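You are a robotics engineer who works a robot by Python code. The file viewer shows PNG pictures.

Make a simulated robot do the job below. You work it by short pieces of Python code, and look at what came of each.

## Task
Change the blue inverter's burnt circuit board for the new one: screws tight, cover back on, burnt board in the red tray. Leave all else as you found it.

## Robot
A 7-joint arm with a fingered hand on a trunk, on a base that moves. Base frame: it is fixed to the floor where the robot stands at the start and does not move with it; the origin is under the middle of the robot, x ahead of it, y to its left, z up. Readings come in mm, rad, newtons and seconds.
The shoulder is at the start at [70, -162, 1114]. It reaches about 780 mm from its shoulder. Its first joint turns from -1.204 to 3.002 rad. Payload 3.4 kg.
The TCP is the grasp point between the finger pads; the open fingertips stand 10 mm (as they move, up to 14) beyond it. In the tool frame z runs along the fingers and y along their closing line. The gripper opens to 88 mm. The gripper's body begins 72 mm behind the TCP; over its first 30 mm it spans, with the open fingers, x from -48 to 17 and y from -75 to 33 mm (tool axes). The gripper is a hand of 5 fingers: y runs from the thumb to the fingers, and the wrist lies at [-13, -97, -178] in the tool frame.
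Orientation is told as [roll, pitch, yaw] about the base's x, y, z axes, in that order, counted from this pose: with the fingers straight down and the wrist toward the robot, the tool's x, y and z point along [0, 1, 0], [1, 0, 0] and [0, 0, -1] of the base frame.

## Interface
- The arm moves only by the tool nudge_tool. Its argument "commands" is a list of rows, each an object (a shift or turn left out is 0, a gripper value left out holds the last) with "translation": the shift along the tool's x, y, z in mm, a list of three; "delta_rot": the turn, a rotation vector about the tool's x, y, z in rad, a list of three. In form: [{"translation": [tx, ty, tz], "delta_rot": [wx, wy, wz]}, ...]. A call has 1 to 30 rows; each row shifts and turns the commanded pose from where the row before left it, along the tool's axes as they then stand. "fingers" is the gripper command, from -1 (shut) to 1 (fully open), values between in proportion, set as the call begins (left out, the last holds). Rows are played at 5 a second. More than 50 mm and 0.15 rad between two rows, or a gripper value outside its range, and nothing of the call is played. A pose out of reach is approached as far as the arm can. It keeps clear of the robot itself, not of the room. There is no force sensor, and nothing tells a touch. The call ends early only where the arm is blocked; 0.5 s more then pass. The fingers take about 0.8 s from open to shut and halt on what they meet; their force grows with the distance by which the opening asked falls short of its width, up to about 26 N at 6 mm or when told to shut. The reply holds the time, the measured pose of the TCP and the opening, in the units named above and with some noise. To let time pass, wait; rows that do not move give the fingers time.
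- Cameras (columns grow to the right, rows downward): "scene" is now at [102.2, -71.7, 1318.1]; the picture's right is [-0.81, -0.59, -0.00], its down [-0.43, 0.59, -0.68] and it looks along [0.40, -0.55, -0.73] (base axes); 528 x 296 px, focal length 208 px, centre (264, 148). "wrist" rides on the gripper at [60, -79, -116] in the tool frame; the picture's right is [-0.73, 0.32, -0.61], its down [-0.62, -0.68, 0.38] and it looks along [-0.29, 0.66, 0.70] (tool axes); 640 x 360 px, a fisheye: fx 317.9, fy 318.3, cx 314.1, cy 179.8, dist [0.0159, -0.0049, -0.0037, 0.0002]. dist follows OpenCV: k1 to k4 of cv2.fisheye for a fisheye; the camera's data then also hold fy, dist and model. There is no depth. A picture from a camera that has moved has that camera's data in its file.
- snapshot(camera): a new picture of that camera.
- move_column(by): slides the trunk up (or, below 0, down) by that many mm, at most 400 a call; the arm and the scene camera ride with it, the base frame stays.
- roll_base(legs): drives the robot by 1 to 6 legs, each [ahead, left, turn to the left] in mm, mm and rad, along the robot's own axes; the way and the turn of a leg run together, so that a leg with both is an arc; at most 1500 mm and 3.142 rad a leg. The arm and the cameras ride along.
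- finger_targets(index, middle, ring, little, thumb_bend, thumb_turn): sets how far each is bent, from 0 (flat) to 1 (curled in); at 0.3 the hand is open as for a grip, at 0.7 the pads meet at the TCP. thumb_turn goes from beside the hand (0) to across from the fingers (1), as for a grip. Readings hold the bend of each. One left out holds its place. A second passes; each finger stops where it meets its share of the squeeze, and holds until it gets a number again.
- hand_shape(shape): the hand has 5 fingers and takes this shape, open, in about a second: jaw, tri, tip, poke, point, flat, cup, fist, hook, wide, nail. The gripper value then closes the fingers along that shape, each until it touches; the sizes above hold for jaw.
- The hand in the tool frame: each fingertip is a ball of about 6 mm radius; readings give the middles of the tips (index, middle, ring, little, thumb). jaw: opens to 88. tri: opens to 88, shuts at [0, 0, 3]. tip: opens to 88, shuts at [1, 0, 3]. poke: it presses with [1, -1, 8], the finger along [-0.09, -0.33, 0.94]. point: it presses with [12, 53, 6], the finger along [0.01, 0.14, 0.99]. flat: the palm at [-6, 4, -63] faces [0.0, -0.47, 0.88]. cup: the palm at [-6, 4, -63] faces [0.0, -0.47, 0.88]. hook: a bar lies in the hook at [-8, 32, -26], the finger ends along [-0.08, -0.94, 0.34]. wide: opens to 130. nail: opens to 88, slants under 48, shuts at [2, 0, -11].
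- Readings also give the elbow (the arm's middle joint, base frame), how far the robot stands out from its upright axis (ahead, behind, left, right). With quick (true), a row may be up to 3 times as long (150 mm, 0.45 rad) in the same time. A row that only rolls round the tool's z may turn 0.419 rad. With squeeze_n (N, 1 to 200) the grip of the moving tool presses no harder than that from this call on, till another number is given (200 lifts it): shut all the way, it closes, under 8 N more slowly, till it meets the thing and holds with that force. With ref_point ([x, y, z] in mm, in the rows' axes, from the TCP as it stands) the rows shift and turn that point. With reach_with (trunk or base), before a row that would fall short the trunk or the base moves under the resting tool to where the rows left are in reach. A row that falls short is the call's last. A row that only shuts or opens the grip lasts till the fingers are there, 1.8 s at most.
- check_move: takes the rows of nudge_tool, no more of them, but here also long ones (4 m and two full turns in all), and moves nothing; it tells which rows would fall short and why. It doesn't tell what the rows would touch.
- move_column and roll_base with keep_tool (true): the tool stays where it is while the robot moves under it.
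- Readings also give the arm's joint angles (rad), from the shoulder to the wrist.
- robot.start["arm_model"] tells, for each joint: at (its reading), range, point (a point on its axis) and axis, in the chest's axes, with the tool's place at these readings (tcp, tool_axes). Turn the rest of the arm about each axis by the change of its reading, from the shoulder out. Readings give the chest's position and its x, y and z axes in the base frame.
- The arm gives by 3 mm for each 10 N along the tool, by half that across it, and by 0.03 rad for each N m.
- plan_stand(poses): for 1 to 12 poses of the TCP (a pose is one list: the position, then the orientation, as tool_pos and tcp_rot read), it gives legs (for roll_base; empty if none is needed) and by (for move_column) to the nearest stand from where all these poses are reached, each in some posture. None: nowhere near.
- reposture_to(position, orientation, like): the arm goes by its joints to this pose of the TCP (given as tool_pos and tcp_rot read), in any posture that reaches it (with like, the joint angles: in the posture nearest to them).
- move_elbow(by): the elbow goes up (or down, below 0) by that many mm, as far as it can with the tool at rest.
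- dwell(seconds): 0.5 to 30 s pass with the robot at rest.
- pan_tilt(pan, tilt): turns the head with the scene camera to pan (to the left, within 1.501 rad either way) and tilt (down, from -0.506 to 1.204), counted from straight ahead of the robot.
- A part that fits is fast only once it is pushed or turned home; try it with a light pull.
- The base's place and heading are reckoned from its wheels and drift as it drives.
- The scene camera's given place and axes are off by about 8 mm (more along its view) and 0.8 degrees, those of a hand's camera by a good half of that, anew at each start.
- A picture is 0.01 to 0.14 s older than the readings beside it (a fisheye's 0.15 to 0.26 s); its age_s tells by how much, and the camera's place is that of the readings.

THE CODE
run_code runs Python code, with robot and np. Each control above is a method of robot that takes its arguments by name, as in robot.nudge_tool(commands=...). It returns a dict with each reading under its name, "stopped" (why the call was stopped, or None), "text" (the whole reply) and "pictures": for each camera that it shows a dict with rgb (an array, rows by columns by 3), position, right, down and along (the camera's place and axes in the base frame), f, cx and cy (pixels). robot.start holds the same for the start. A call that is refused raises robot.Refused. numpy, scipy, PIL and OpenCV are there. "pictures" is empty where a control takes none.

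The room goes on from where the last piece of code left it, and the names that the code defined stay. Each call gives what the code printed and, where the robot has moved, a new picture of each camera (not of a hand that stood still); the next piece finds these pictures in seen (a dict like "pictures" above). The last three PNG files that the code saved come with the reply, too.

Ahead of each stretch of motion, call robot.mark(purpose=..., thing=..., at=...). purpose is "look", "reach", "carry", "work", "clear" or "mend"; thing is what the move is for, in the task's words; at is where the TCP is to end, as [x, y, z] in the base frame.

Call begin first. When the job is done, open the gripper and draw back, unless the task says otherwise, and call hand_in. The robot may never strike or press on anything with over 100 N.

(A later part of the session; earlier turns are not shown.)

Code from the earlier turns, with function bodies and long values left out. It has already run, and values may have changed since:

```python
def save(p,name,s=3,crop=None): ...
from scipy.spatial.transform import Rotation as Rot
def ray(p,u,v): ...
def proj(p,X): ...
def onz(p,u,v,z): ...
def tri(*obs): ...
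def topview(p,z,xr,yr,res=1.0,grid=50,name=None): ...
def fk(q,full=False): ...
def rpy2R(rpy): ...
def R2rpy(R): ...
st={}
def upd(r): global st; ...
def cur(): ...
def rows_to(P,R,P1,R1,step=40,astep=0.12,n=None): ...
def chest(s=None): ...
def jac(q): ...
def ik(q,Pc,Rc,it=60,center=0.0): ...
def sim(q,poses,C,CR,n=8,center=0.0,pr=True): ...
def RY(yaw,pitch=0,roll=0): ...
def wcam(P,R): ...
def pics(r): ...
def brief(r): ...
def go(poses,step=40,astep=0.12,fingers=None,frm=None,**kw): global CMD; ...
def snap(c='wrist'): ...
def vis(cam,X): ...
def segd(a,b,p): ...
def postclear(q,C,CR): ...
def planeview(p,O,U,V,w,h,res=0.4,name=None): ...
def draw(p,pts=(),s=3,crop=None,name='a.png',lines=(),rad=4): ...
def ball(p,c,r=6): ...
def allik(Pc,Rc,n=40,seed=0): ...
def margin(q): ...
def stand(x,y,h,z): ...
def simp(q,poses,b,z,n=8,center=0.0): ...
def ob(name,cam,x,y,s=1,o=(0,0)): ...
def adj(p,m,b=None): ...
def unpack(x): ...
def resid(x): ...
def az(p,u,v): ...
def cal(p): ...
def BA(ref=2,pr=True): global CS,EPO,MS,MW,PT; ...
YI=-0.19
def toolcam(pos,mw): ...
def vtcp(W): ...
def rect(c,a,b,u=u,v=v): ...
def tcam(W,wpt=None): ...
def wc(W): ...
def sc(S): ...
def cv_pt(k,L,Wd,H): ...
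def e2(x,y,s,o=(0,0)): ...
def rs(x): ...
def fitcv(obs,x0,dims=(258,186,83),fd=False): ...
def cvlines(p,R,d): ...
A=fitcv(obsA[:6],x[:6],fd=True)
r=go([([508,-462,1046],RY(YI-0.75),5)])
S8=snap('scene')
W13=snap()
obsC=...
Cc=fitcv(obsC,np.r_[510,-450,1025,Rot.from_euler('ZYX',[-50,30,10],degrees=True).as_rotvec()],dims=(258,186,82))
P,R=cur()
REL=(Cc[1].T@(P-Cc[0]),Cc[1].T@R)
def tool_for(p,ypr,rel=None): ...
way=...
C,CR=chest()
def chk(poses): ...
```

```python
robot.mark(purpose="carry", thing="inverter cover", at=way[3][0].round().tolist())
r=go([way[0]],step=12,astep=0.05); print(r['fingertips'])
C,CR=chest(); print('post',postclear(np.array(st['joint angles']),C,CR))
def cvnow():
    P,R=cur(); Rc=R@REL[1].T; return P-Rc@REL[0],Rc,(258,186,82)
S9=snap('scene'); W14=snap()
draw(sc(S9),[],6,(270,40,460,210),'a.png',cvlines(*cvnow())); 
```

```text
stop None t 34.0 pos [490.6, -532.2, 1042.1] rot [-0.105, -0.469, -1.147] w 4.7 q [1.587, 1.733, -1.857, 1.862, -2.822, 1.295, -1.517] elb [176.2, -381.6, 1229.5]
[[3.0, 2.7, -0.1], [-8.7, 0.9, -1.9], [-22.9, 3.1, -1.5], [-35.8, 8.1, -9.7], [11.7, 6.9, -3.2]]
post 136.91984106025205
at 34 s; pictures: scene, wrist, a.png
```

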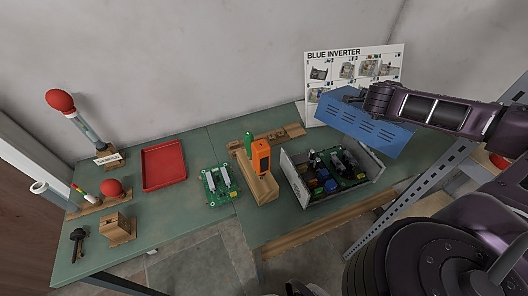

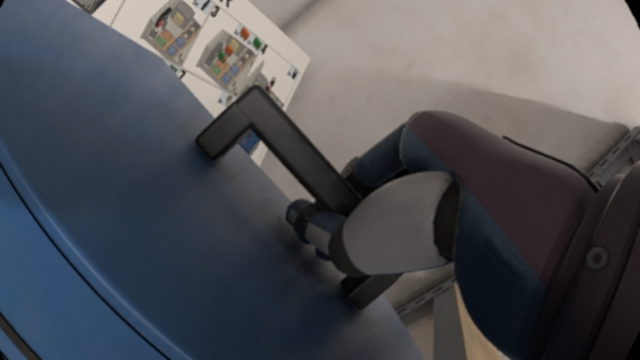

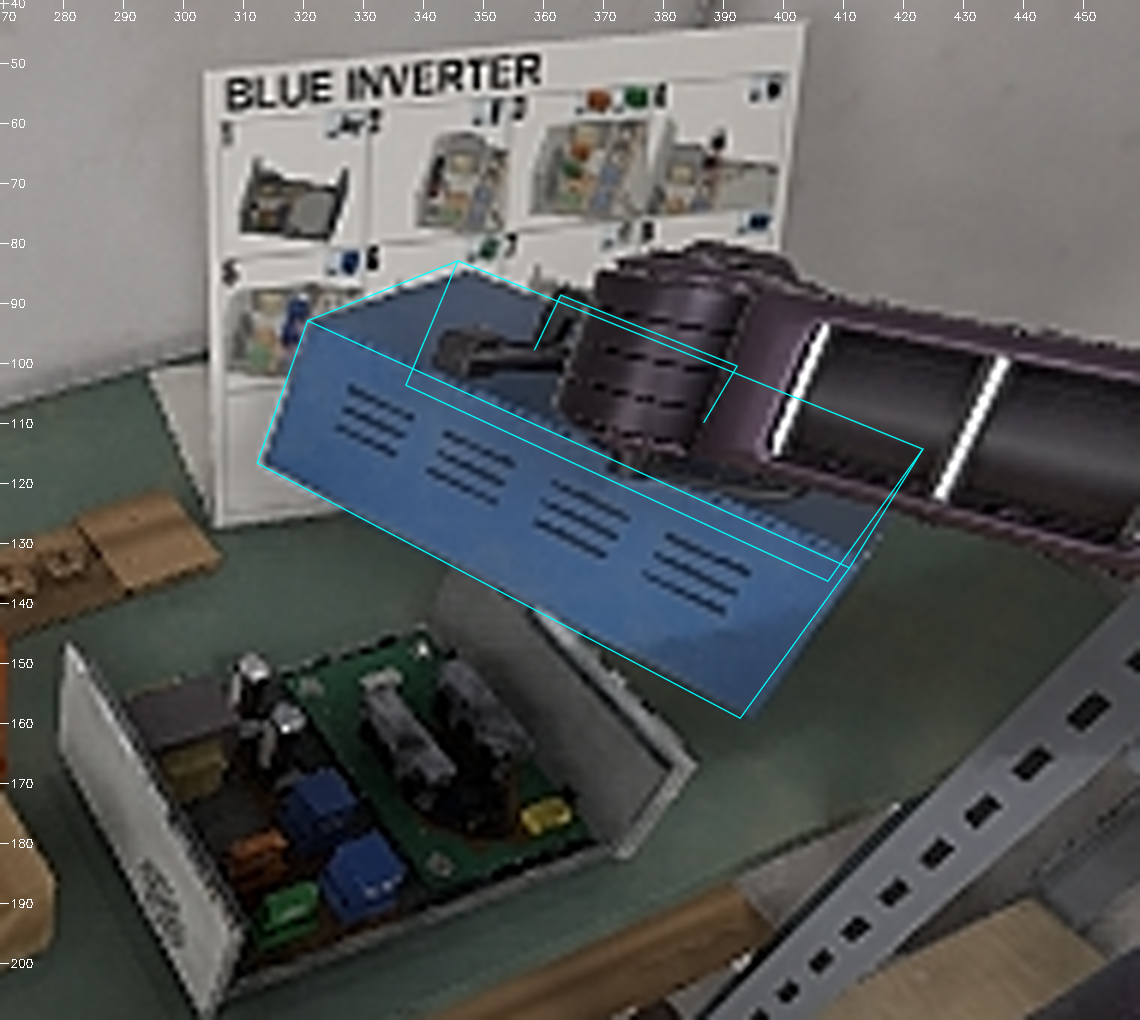

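```python
w1=tool_for([461,-642,1020],[-100,7,0])
r=go([w1],step=12,astep=0.05); print(r['fingertips'])
C,CR=chest(); print('post',postclear(np.array(st['joint angles']),C,CR))
S10=snap('scene'); W15=snap()
cv=cvnow()
fp=[np.r_[(cv[0]+cv[1]@cv_pt(k,*cv[2]))[:2],800] for k in ['FLb','FRb','BRb','BLb','FLb']]; print(np.round(fp))
draw(sc(S10),[],6,(290,40,480,210),'a.png',cvlines(*cv)+[fp]); 
```

```text
stop None t 37.1 pos [435.5, -653.7, 1024.0] rot [-0.134, -0.604, -1.568] w 4.5 q [1.466, 1.578, -1.909, 1.344, -2.805, 1.314, -1.307] elb [221.3, -380.6, 1224.4]
[[4.8, 1.1, 0.0], [-9.2, 0.5, -1.5], [-22.9, 3.1, -1.5], [-35.8, 8.1, -9.7], [13.7, 7.6, -3.4]]
post 104.44523651140273
[[ 606. -562.  800.]
 [ 352. -518.  800.]
 [ 321. -700.  800.]
 [ 575. -744.  800.]
 [ 606. -562.  800.]]
at 37 s; pictures: scene, wrist, a.png
```

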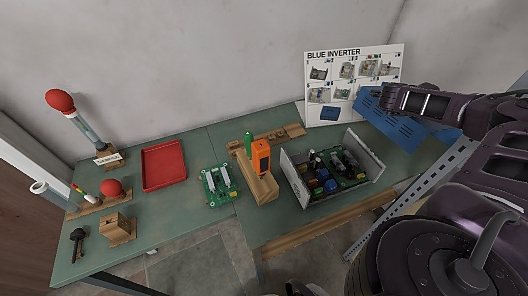

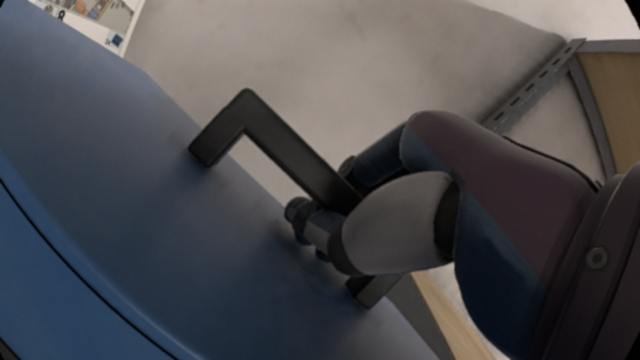

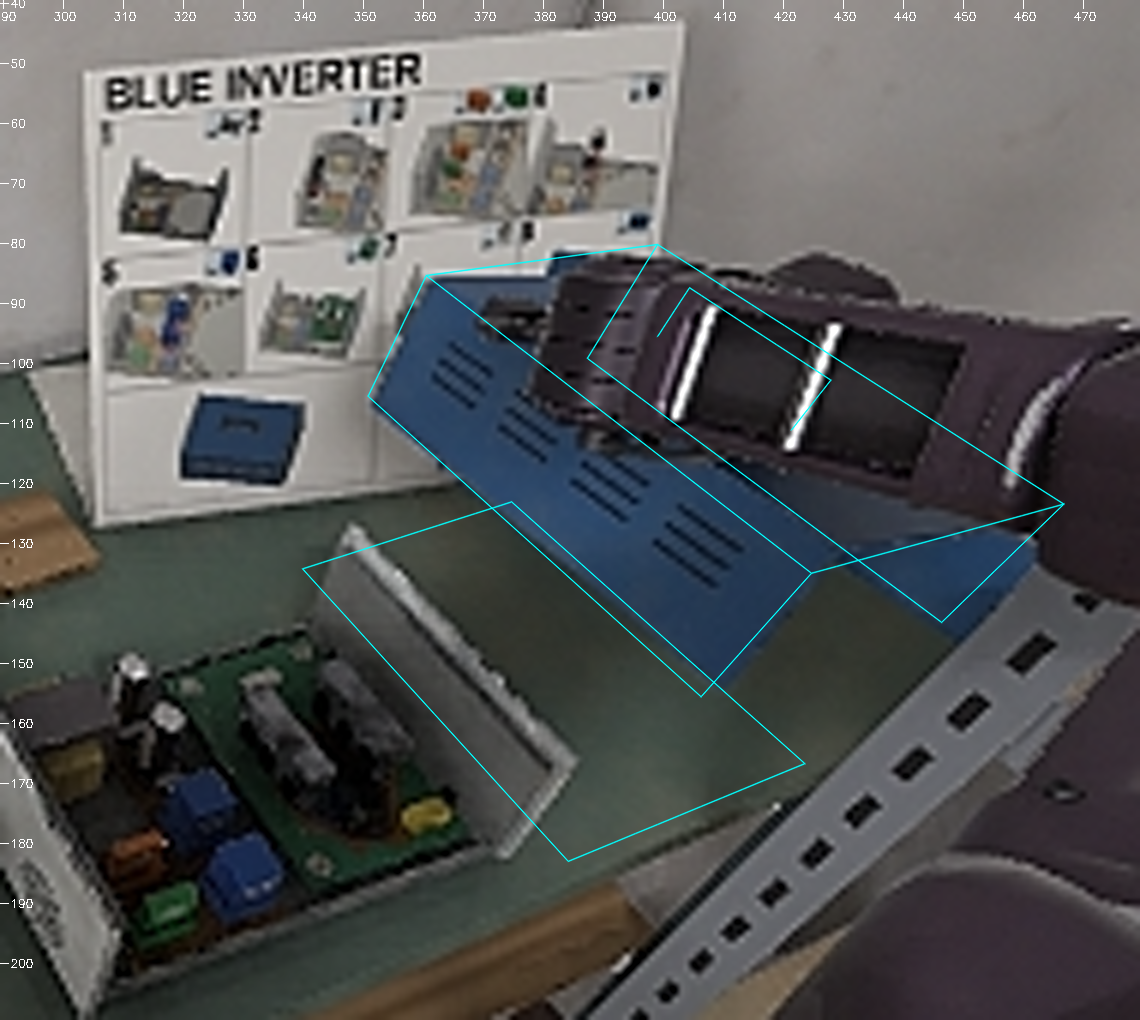

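```python
obsD=[(sc(S10),k,e2(x,y,6,(290,40))) for k,x,y in [('FLt',424,278),('FLb',368,400),('FRb',712,697),('FRt',819,578),('BRb',961,643)]]+[(wc(W15),'BLt',np.array([146,70.]))]
D=fitcv(obsD,np.r_[cv[0],Rot.from_matrix(cv[1]).as_rotvec()],dims=(258,186,82))
P,R=cur(); REL=(D[1].T@(P-D[0]),D[1].T@R); print(REL)
print('tips',[ (D[1].T@(P+R@np.array(t)-D[0])).round(1).tolist() for t in st['fingertips']])
draw(sc(S10),[],6,(290,40,480,210),'a.png',cvlines(*D)); draw(wc(W15),[],2,None,'b.png',cvlines(*D));
for pit in (10,7,4):
    w=tool_for([461,-640,882+93*np.sin(np.radians(pit))],[-100,pit,0]); print(pit,w[0].round(),R2rpy(w[1]).round(2),'wrist',(w[0]+w[1]@[-13,-97,-178]).round(),'cam',(w[0]+w[1]@[60,-79,-116]).round(),'body',(w[0]+w[1]@[0,-75,-100]).round())
```

```text
res [ 0.7  1.4  0.1  1.8 -0.4  0.6  0.5 -2.  -1.6  0.3  0.4 -0.3]
pos [ 455.721 -635.62  1019.314] ZYX [-101.668    9.977   -3.538] []
{'FLt': [601.0, -571.0, 1028.0], 'FLb': [599.0, -556.0, 947.0], 'FRt': [348.0, -521.0, 1043.0], 'FRb': [346.0, -506.0, 963.0], 'BLt': [564.0, -750.0, 995.0], 'BLb': [561.0, -735.0, 915.0], 'BRt': [311.0, -701.0, 1011.0], 'BRb': [309.0, -686.0, 930.0]}
(array([ 20.654, -16.634,   7.378]), array([[-0.108,  0.695,  0.711],
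       [ 0.992,  0.125,  0.028],
       [-0.07 ,  0.708, -0.703]]))
tips [[20.9, -11.7, 7.8], [20.9, -25.7, 9.4], [24.2, -39.0, 12.2], [23.3, -51.4, 22.4], [22.0, -2.2, 14.2]]
10 [ 441. -658.  902.] [-0.06 -0.61 -1.59] wrist [ 442. -476.  992.] cam [ 510. -531.  948.] body [ 449. -540.  940.]
7 [ 441. -658.  898.] [-0.07 -0.67 -1.59] wrist [ 443. -472.  979.] cam [ 511. -528.  937.] body [ 450. -538.  930.]
4 [ 441. -658.  894.] [-0.08 -0.72 -1.58] wrist [ 444. -467.  965.] cam [ 511. -526.  926.] body [ 450. -536.  920.]
at 37 s; pictures: a.png, b.png
```

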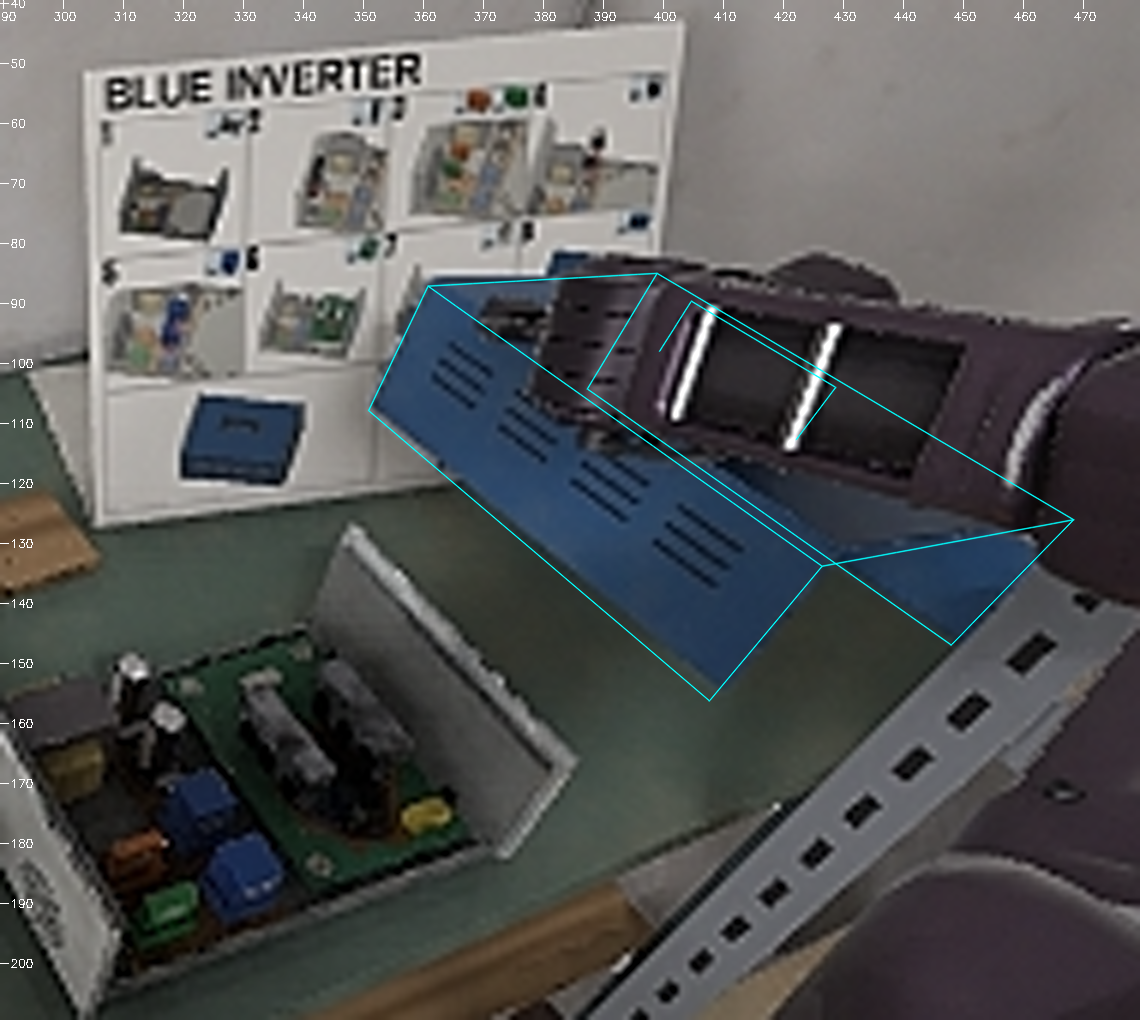

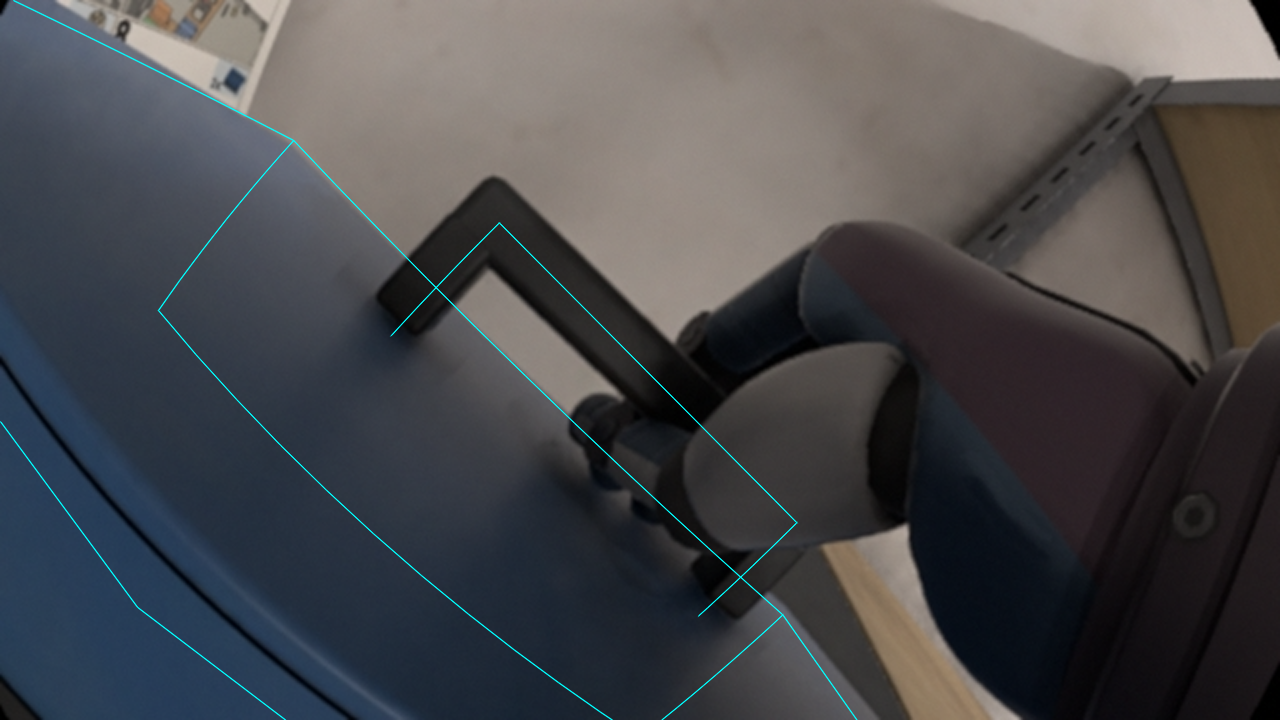

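```python
w2=tool_for([462,-644,905],[-100,9,0]); print(w2[0],R2rpy(w2[1]))
wm=tool_for([462,-644,985],[-100,9,0])
r=go([wm+(12,),w2+(10,)],astep=0.05); print(r['fingertips'])
S11=snap('scene'); W16=snap()
draw(sc(S11),[],7,(310,70,470,210),'a.png',cvlines(*cvnow()));save(S11,'b.png',7,(310,70,470,210))
```

```text
[ 441.876 -662.339  909.056] [-0.064 -0.632 -1.589]
stop None t 40.5 pos [441.3, -662.1, 908.8] rot [-0.074, -0.631, -1.583] w 4.5 q [1.117, 1.3, -2.049, 0.991, -2.738, 1.075, -0.86] elb [289.8, -361.0, 1176.5]
[[3.8, 1.4, -1.2], [-8.9, -1.4, -4.6], [-22.9, 3.1, -1.5], [-36.1, 7.7, -9.4], [12.5, 8.2, -2.8]]
at 41 s; pictures: scene, wrist, a.png, b.png
```

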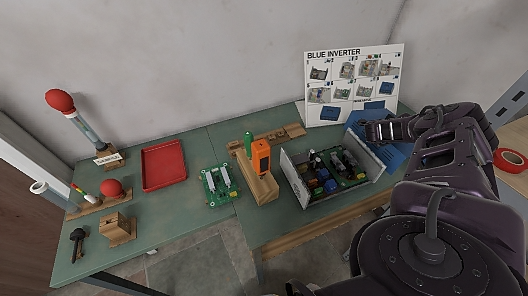

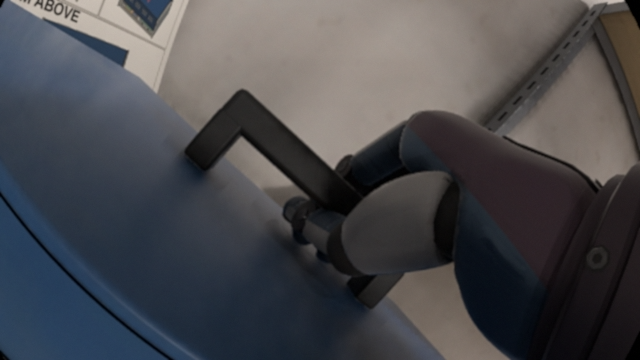

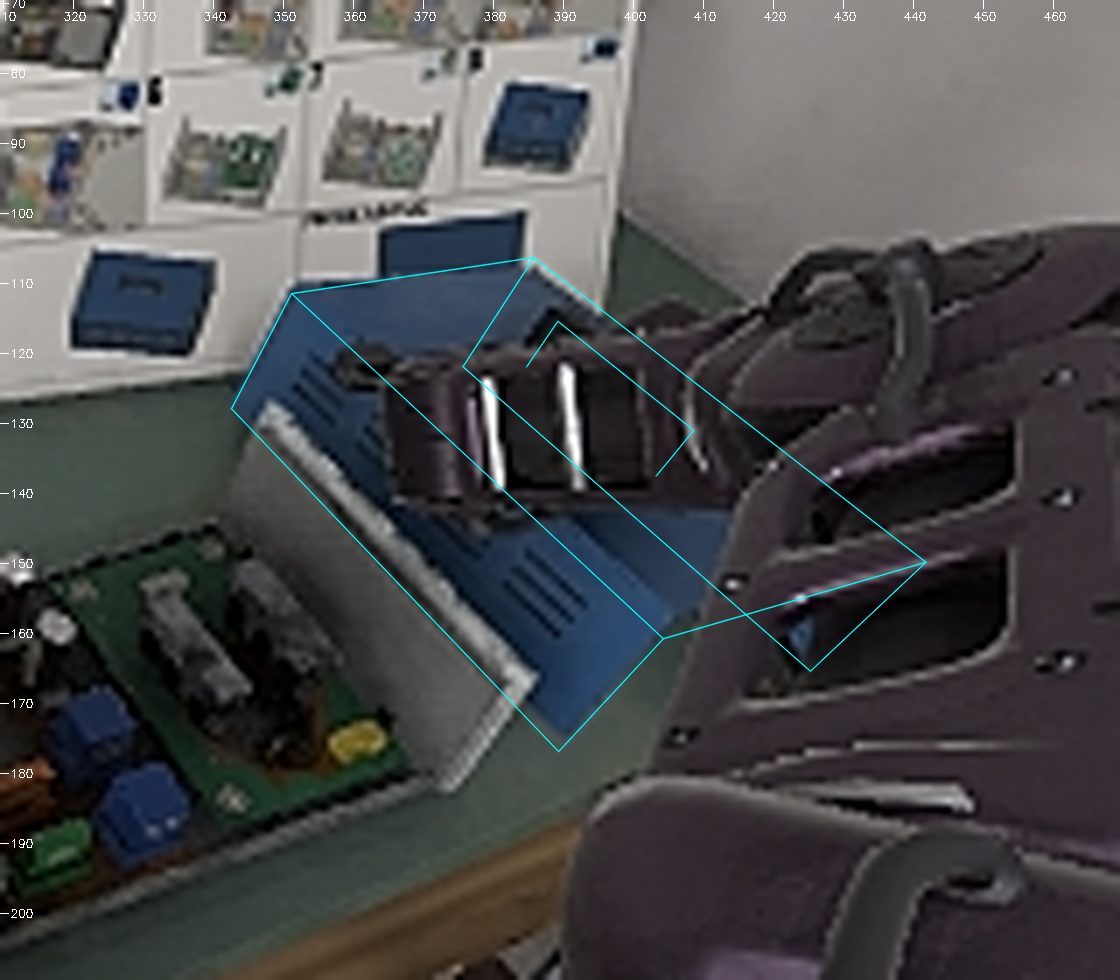

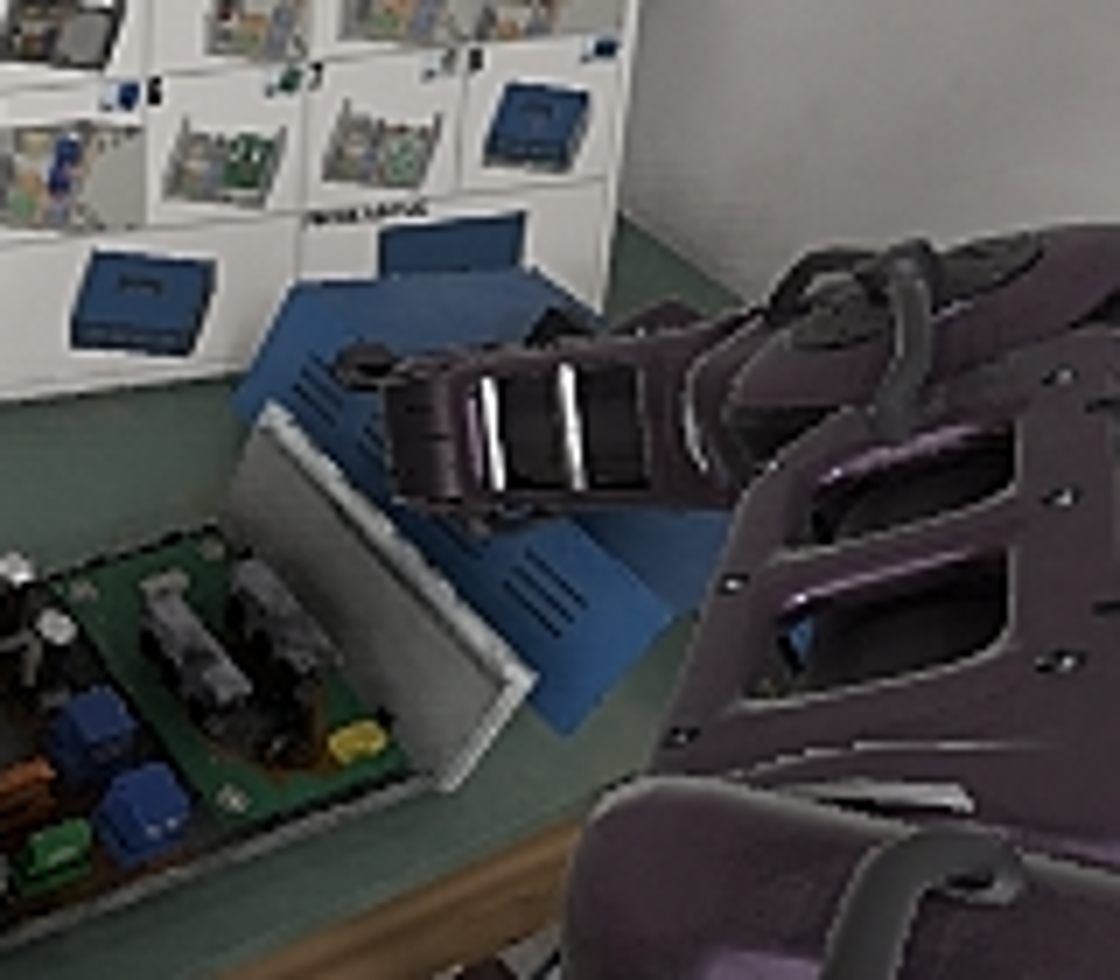

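```python
cv=cvnow()
obsE=[(sc(S11),k,e2(x,y,7,(310,70))) for k,x,y in [('FLt',296,286),('FLb',232,402),('FRb',566,738),('FRt',673,618),('BLt',533,268)]]+[(wc(W16),'BLt',np.array([139,78.]))]
E=fitcv(obsE,np.r_[cv[0],Rot.from_matrix(cv[1]).as_rotvec()],dims=(258,186,82))
P,R=cur(); print(E[1].T@(P-E[0]))
draw(wc(W16),[],2,None,'b.png',cvlines(*E));
```

```text
res [ 0.1 -0.   0.1  0.3 -0.2 -0.1  0.1 -0.  -0.4 -0.3  0.1  0. ]
pos [ 464.023 -649.827  902.979] ZYX [-100.524   12.091   -1.932] []
{'FLt': [608.0, -583.0, 918.0], 'FLb': [608.0, -566.0, 838.0], 'FRt': [354.0, -538.0, 927.0], 'FRb': [354.0, -520.0, 847.0], 'BLt': [574.0, -762.0, 879.0], 'BLb': [575.0, -745.0, 799.0], 'BRt': [320.0, -717.0, 888.0], 'BRb': [321.0, -699.0, 808.0]}
[ 14.637 -20.394   8.405]
at 41 s; pictures: b.png
```

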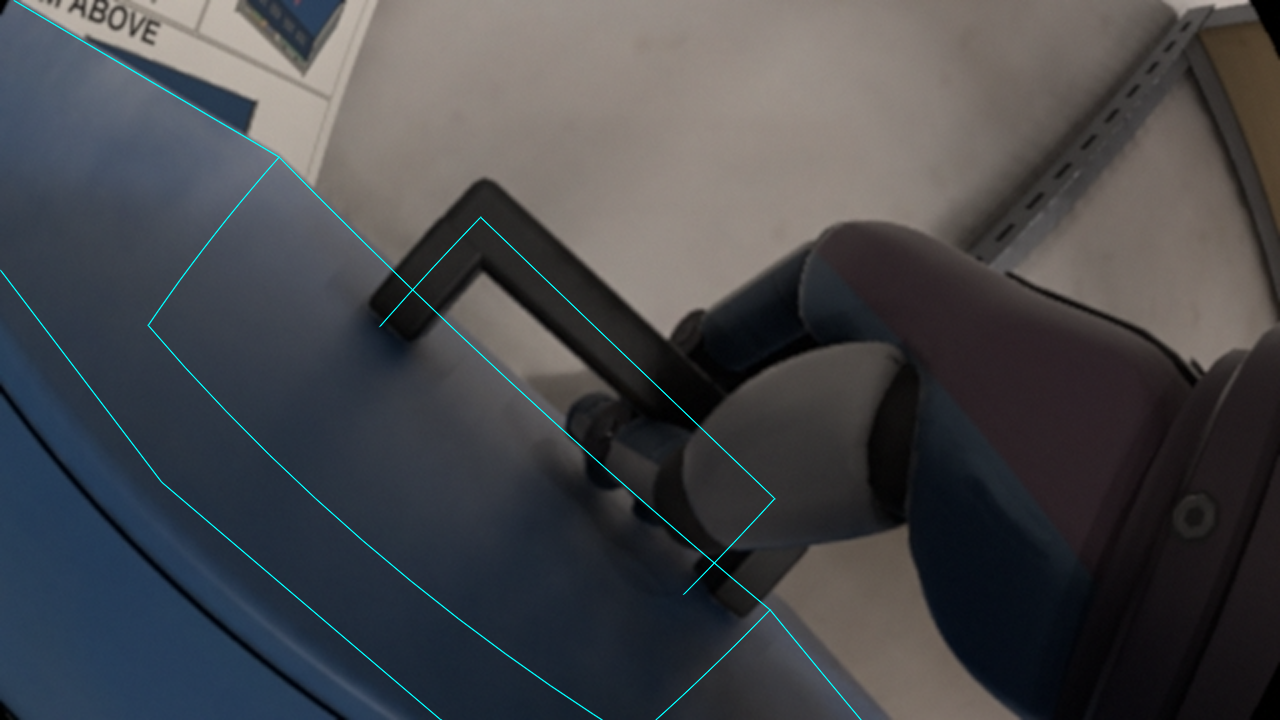

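```python
R3=rpy2R([-0.045,-0.70,-1.60])
r=go([([442,-652,899],rpy2R([-0.05,-0.67,-1.595]),3),([442,-641,891],R3,3)]); print(r['fingertips'])
S12=snap('scene'); W17=snap()
flat=(np.array([465,-630.5,882]),Rot.from_euler('z',-100.5,degrees=True).as_matrix(),(258,186,82))
draw(sc(S12),[],7,(310,70,470,210),'a.png',cvlines(*flat));save(S12,'b.png',7,(310,70,470,210)); draw(wc(W17),[],2,None,'c.png',cvlines(*flat));
```

```text
stop None t 43.1 pos [442.2, -641.1, 895.3] rot [-0.049, -0.709, -1.598] w 4.4 q [1.058, 1.255, -2.063, 1.037, -2.796, 1.194, -0.714] elb [293.0, -358.1, 1166.7]
[[3.8, 1.4, 0.4], [-9.1, -0.8, -2.5], [-22.9, 3.1, -1.5], [-36.1, 7.7, -9.4], [12.7, 6.8, -2.8]]
at 43 s; pictures: scene, wrist, a.png, b.png, c.png
```

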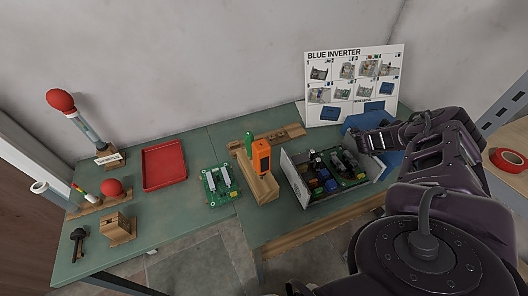

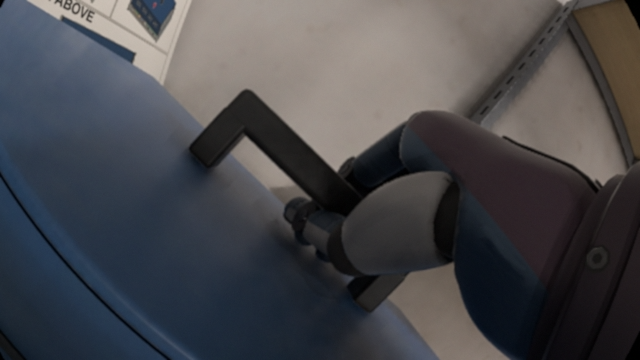

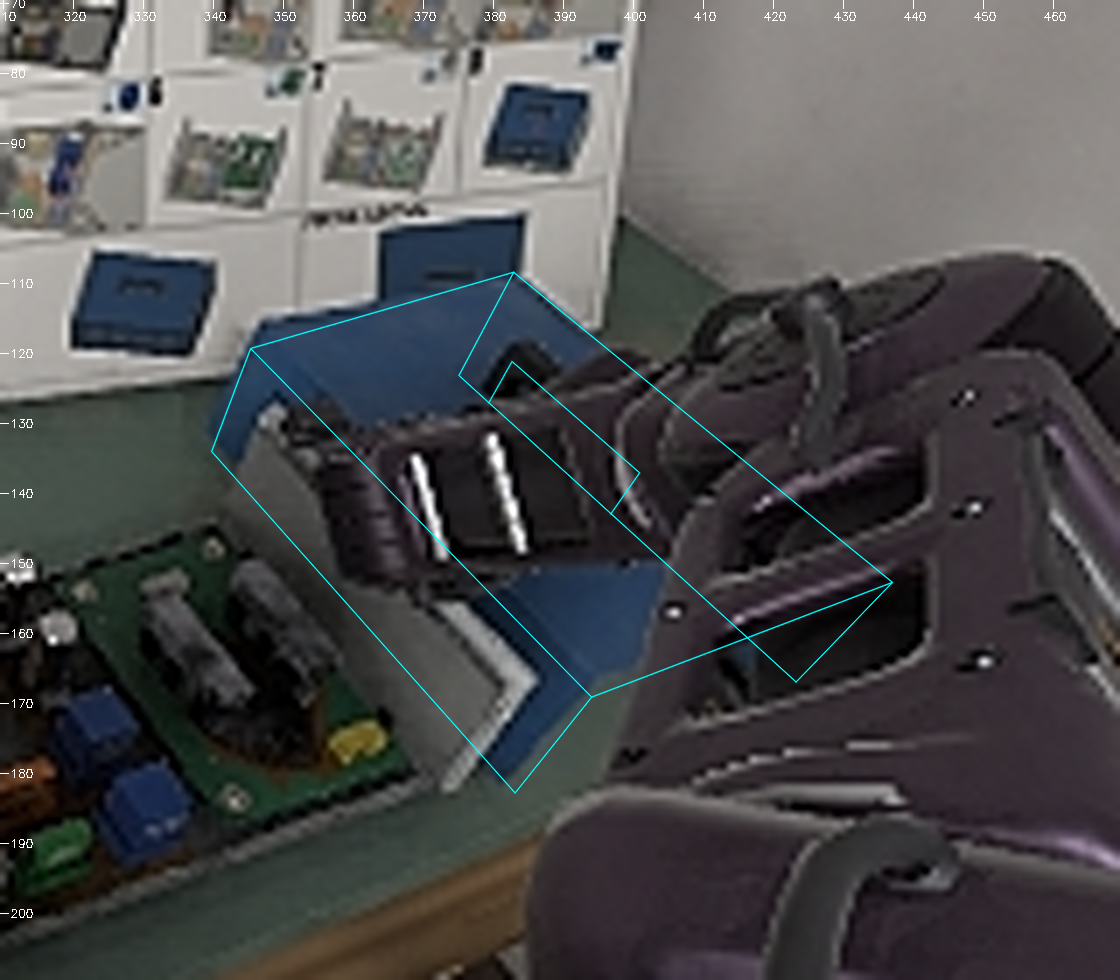

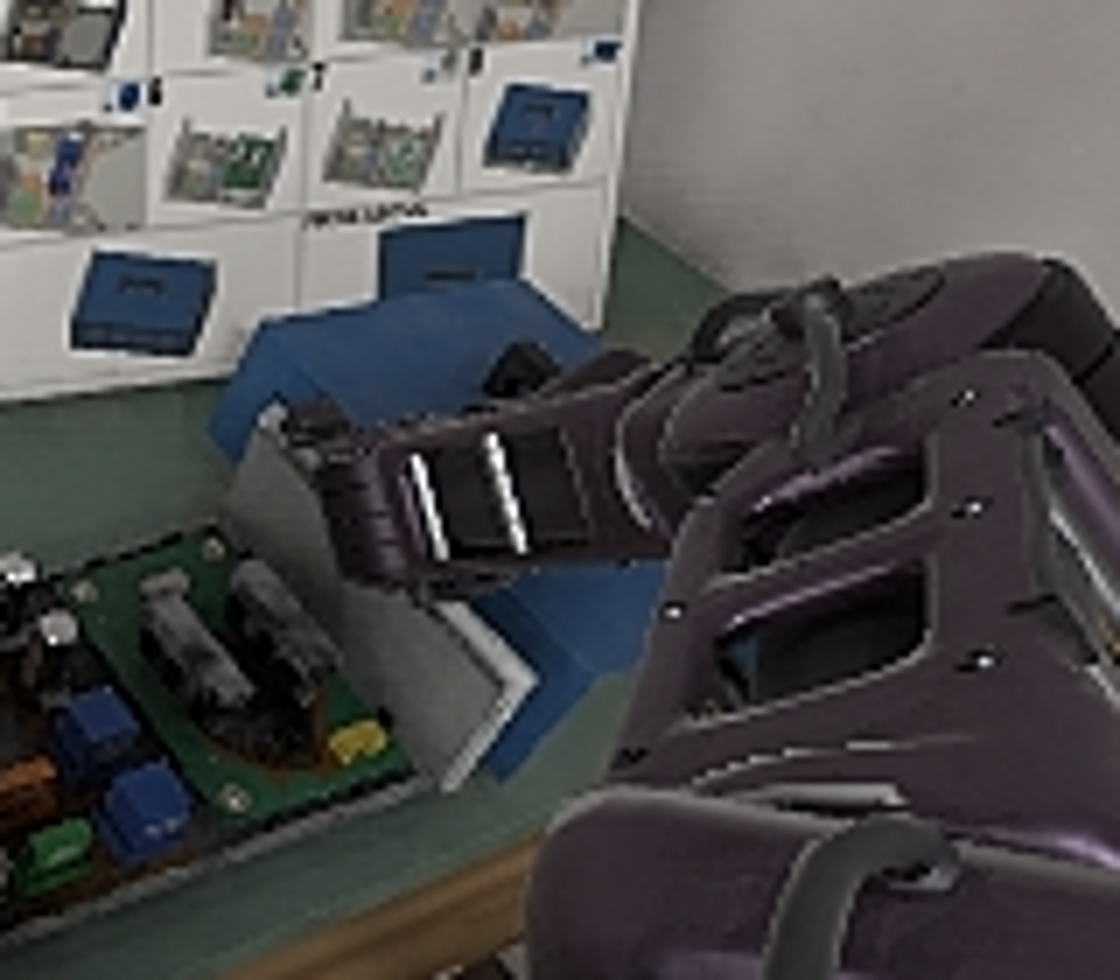

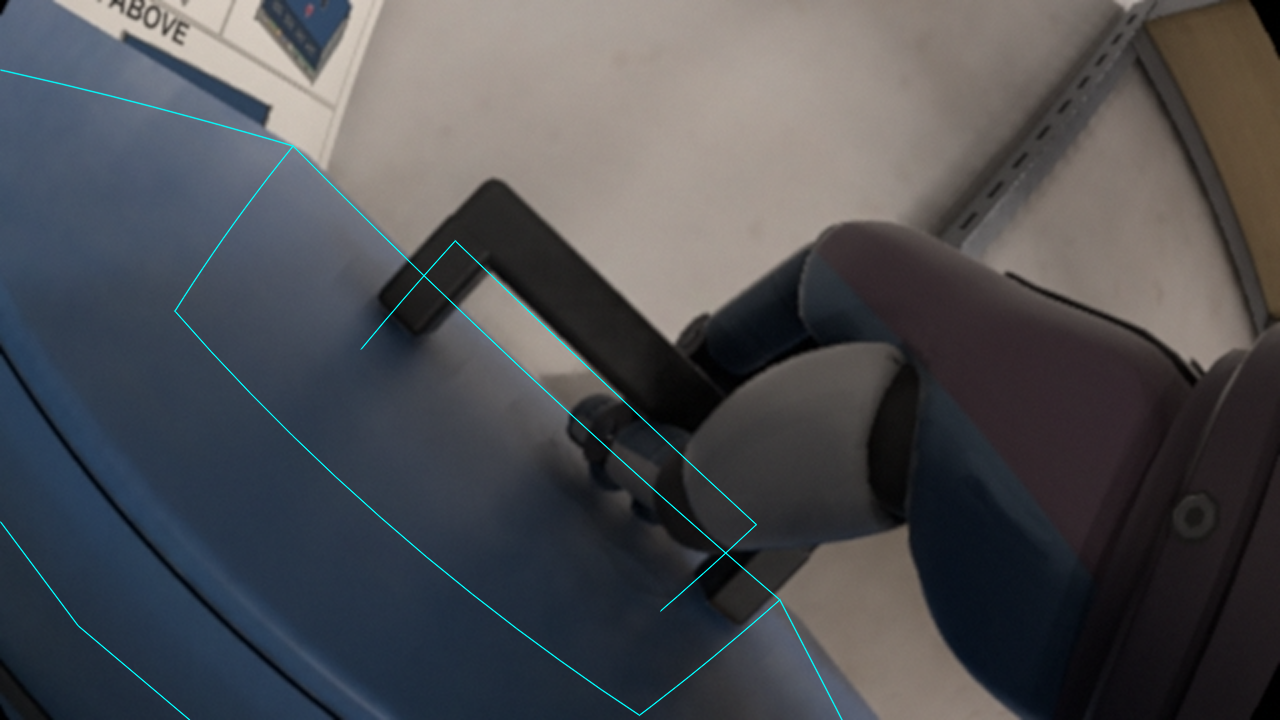

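```python
obsF=[(sc(S12),k,e2(x,y,7,(310,70))) for k,x,y in [('FLt',262,324),('FLb',207,432),('FRb',498,780),('FRt',592,675),('BLt',520,279)]]+[(wc(W17),'BLt',np.array([146.5,72.]))]
F=fitcv(obsF,np.r_[flat[0],Rot.from_matrix(flat[1]).as_rotvec()],dims=(258,186,82))
P,R=cur(); print(F[1].T@(P-F[0]),F[1].T@R); print(st['bend'])
print('tips',[ (F[1].T@(P+R@np.array(t)-F[0])).round(1).tolist() for t in st['fingertips']])
for nm,(x,y) in dict(FRt=(538,681),BRt=(272,402)).items(): print(nm,onz(sc(S12),*e2(x,y,7,(310,70)),903))
print(onz(sc(S12),*e2(452,790,7,(310,70)),810))
```

```text
res [-0.7 -0.2 -0.1 -0.4  0.5 -0.3 -0.1  0.4 -0.7 -1.1  0.1  0.3]
pos [ 467.173 -629.531  888.015] ZYX [-101.587    4.777    0.855] []
{'FLt': [612.0, -565.0, 898.0], 'FLb': [615.0, -558.0, 816.0], 'FRt': [359.0, -513.0, 894.0], 'FRb': [362.0, -506.0, 812.0], 'BLt': [575.0, -746.0, 882.0], 'BLb': [577.0, -740.0, 800.0], 'BRt': [322.0, -694.0, 878.0], 'BRb': [325.0, -688.0, 797.0]}
[ 15.686 -22.009   8.951] [[-0.139  0.691  0.71 ]
 [ 0.988  0.143  0.055]
 [-0.064  0.709 -0.702]]
[0.73, 0.74, 0.71, 0.7, 0.78, 0.95]
tips [[16.4, -18.0, 9.4], [14.6, -31.3, 10.7], [19.9, -44.3, 13.7], [19.3, -57.1, 23.3], [16.6, -8.6, 14.9]]
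FRt [ 368.837 -481.851  903.   ]
BRt [ 558.578 -517.482  903.   ]
[ 370.769 -481.98   810.   ]
at 43 s; pictures: none, as the robot has not moved
```

```python
robot.mark(purpose="clear", thing="inverter cover", at=[446,-600,905])
r=upd(robot.finger_targets(index=0.22,middle=0.22,ring=0.22,little=0.22)); brief(r); print(r['fingertips'],r['bend'])
S13=snap('scene'); W18=snap()
draw(sc(S13),[],7,(310,70,470,210),'a.png',cvlines(*F));save(S13,'b.png',7,(310,70,470,210)); draw(wc(W18),[],2,None,'c.png');
```

```text
stop None t 44.4 pos [441.0, -642.6, 891.8] rot [-0.054, -0.701, -1.593] w 37.7 q [1.056, 1.253, -2.063, 1.031, -2.791, 1.183, -0.721] elb [293.0, -358.1, 1166.7]
[[2.2, 54.6, 0.3], [-8.6, 51.7, 3.3], [-24.0, 58.0, -3.2], [-37.3, 49.8, -17.4], [13.1, 3.4, -1.1]] [0.27, 0.28, 0.23, 0.28, 0.81, 0.94]
at 44 s; pictures: scene, wrist, a.png, b.png, c.png
```

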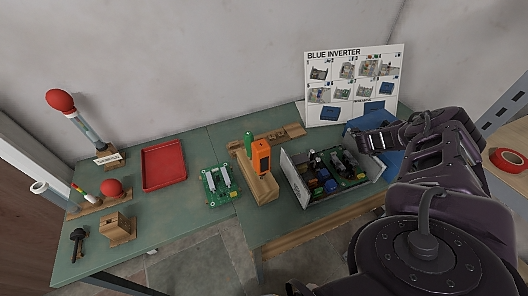

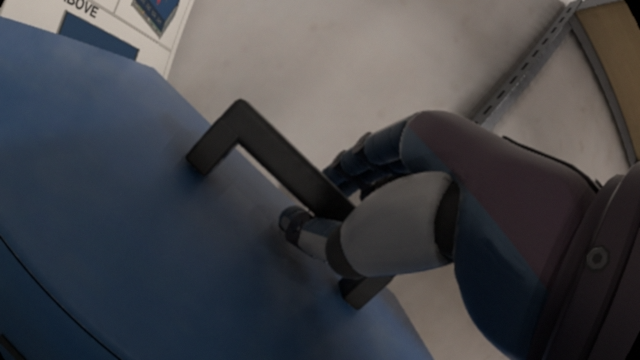

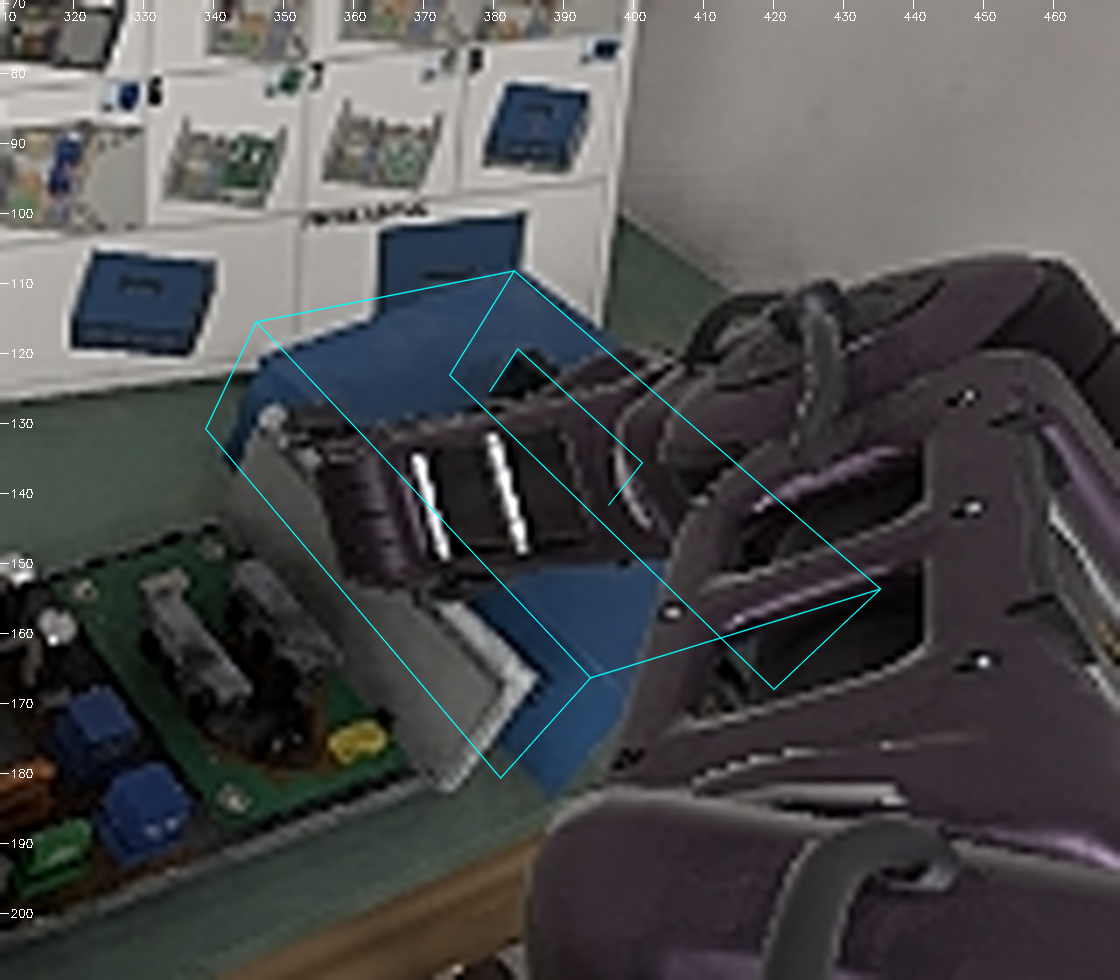

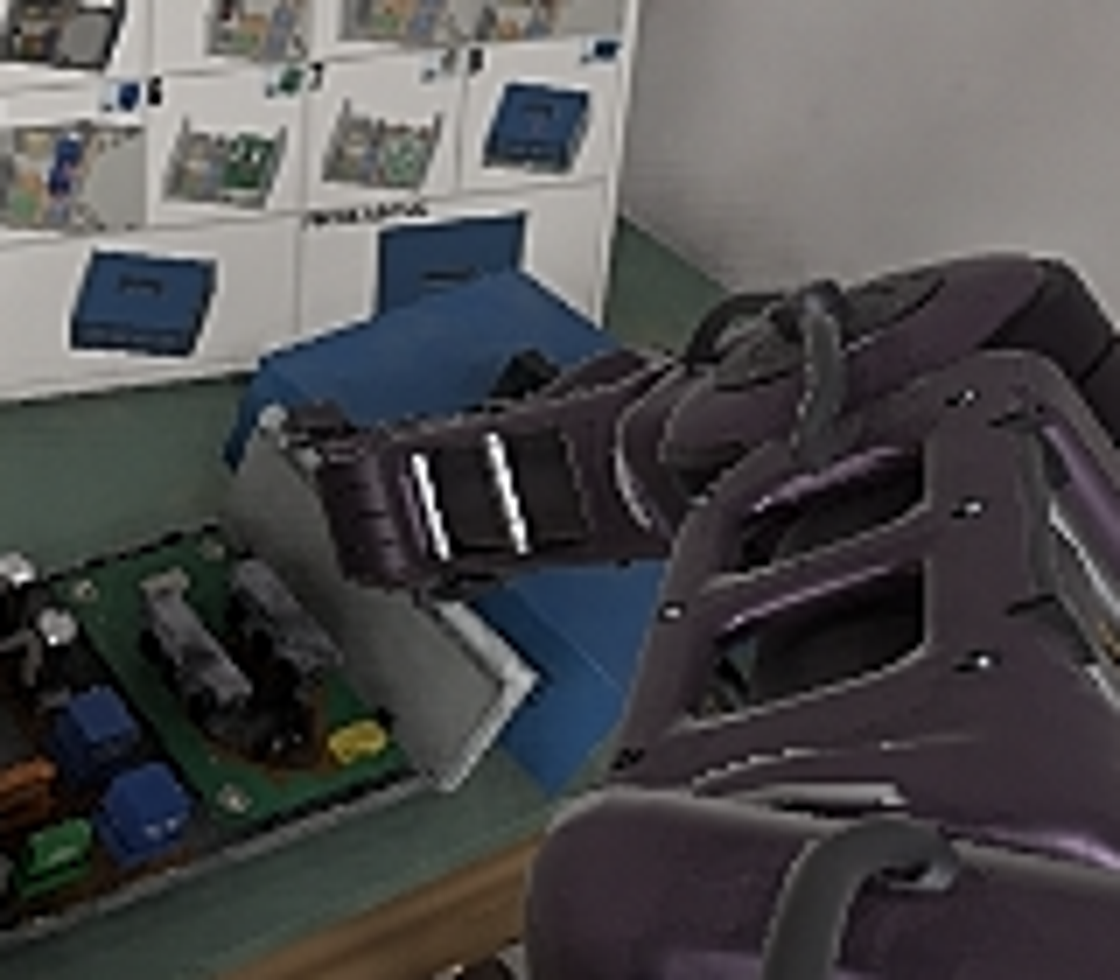

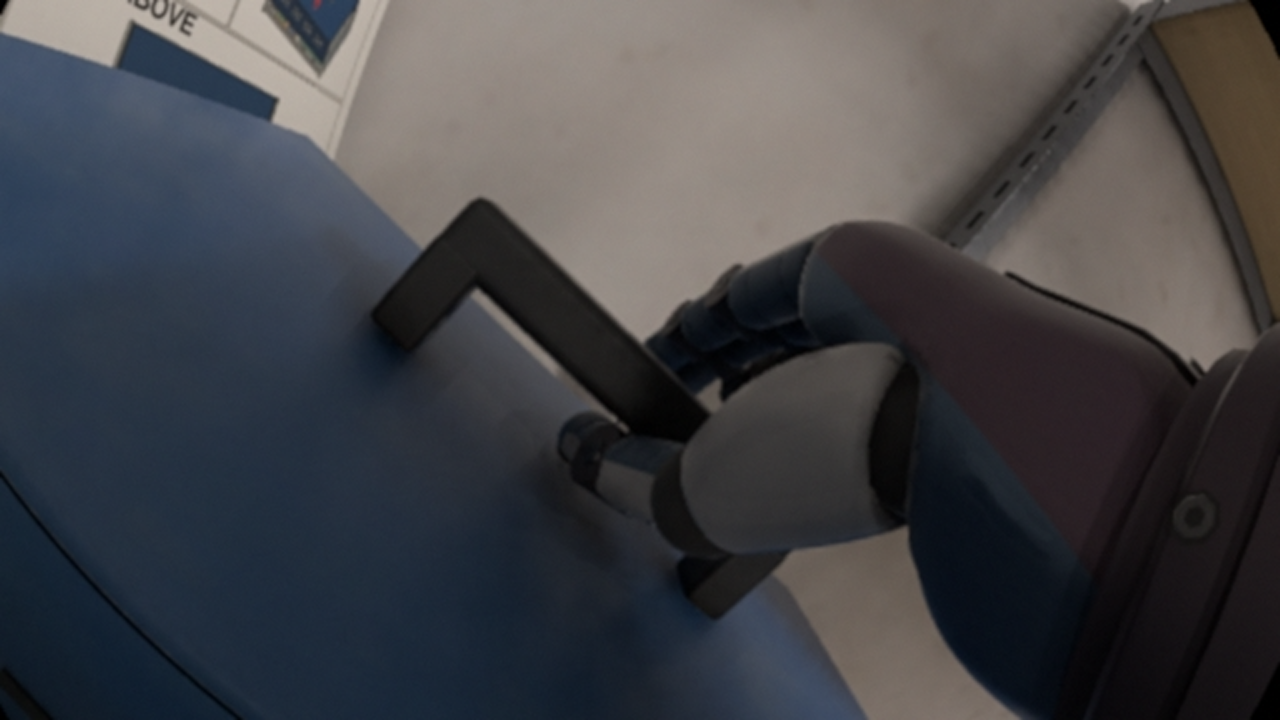

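```python
S13=snap('scene'); W18=snap()
obsG=[(sc(S13),k,e2(x,y,7,(310,70))) for k,x,y in [('FLt',260,357),('FLb',222,454),('FRb',548,797),('BLt',510,269)]]+[(wc(W18),'BLt',np.array([153,67.5]))]
Gc=fitcv(obsG,np.r_[flat[0],Rot.from_matrix(flat[1]).as_rotvec()],dims=(258,186,82))
P,R=cur(); print(Gc[1].T@(P-Gc[0]),Gc[1].T@R); print(st['bend'])
print('tips',[ (Gc[1].T@(P+R@np.array(t)-Gc[0])).round(1).tolist() for t in st['fingertips']])
draw(wc(W18),[],2,None,'c.png',cvlines(*Gc));
```

```text
res [ 0.2 -0.5 -0.2  0.7 -0.1  0.1  1.1  0.6 -0.2 -0.2]
pos [ 457.998 -632.749  886.629] ZYX [-98.615   0.682  -0.743] []
{'FLt': [599.0, -560.0, 886.0], 'FLb': [599.0, -559.0, 804.0], 'FRt': [344.0, -522.0, 889.0], 'FRb': [343.0, -520.0, 807.0], 'BLt': [572.0, -744.0, 884.0], 'BLb': [571.0, -743.0, 802.0], 'BRt': [317.0, -705.0, 887.0], 'BRb': [316.0, -704.0, 805.0]}
[ 12.223 -15.399   5.118] [[-0.093  0.75   0.655]
 [ 0.995  0.089  0.039]
 [-0.029  0.655 -0.755]]
[0.27, 0.28, 0.23, 0.28, 0.81, 0.94]
tips [[53.2, -8.3, 40.6], [54.0, -19.2, 36.8], [55.9, -34.2, 46.2], [41.6, -48.8, 52.0], [12.8, -2.1, 7.8]]
at 44 s; pictures: c.png
```

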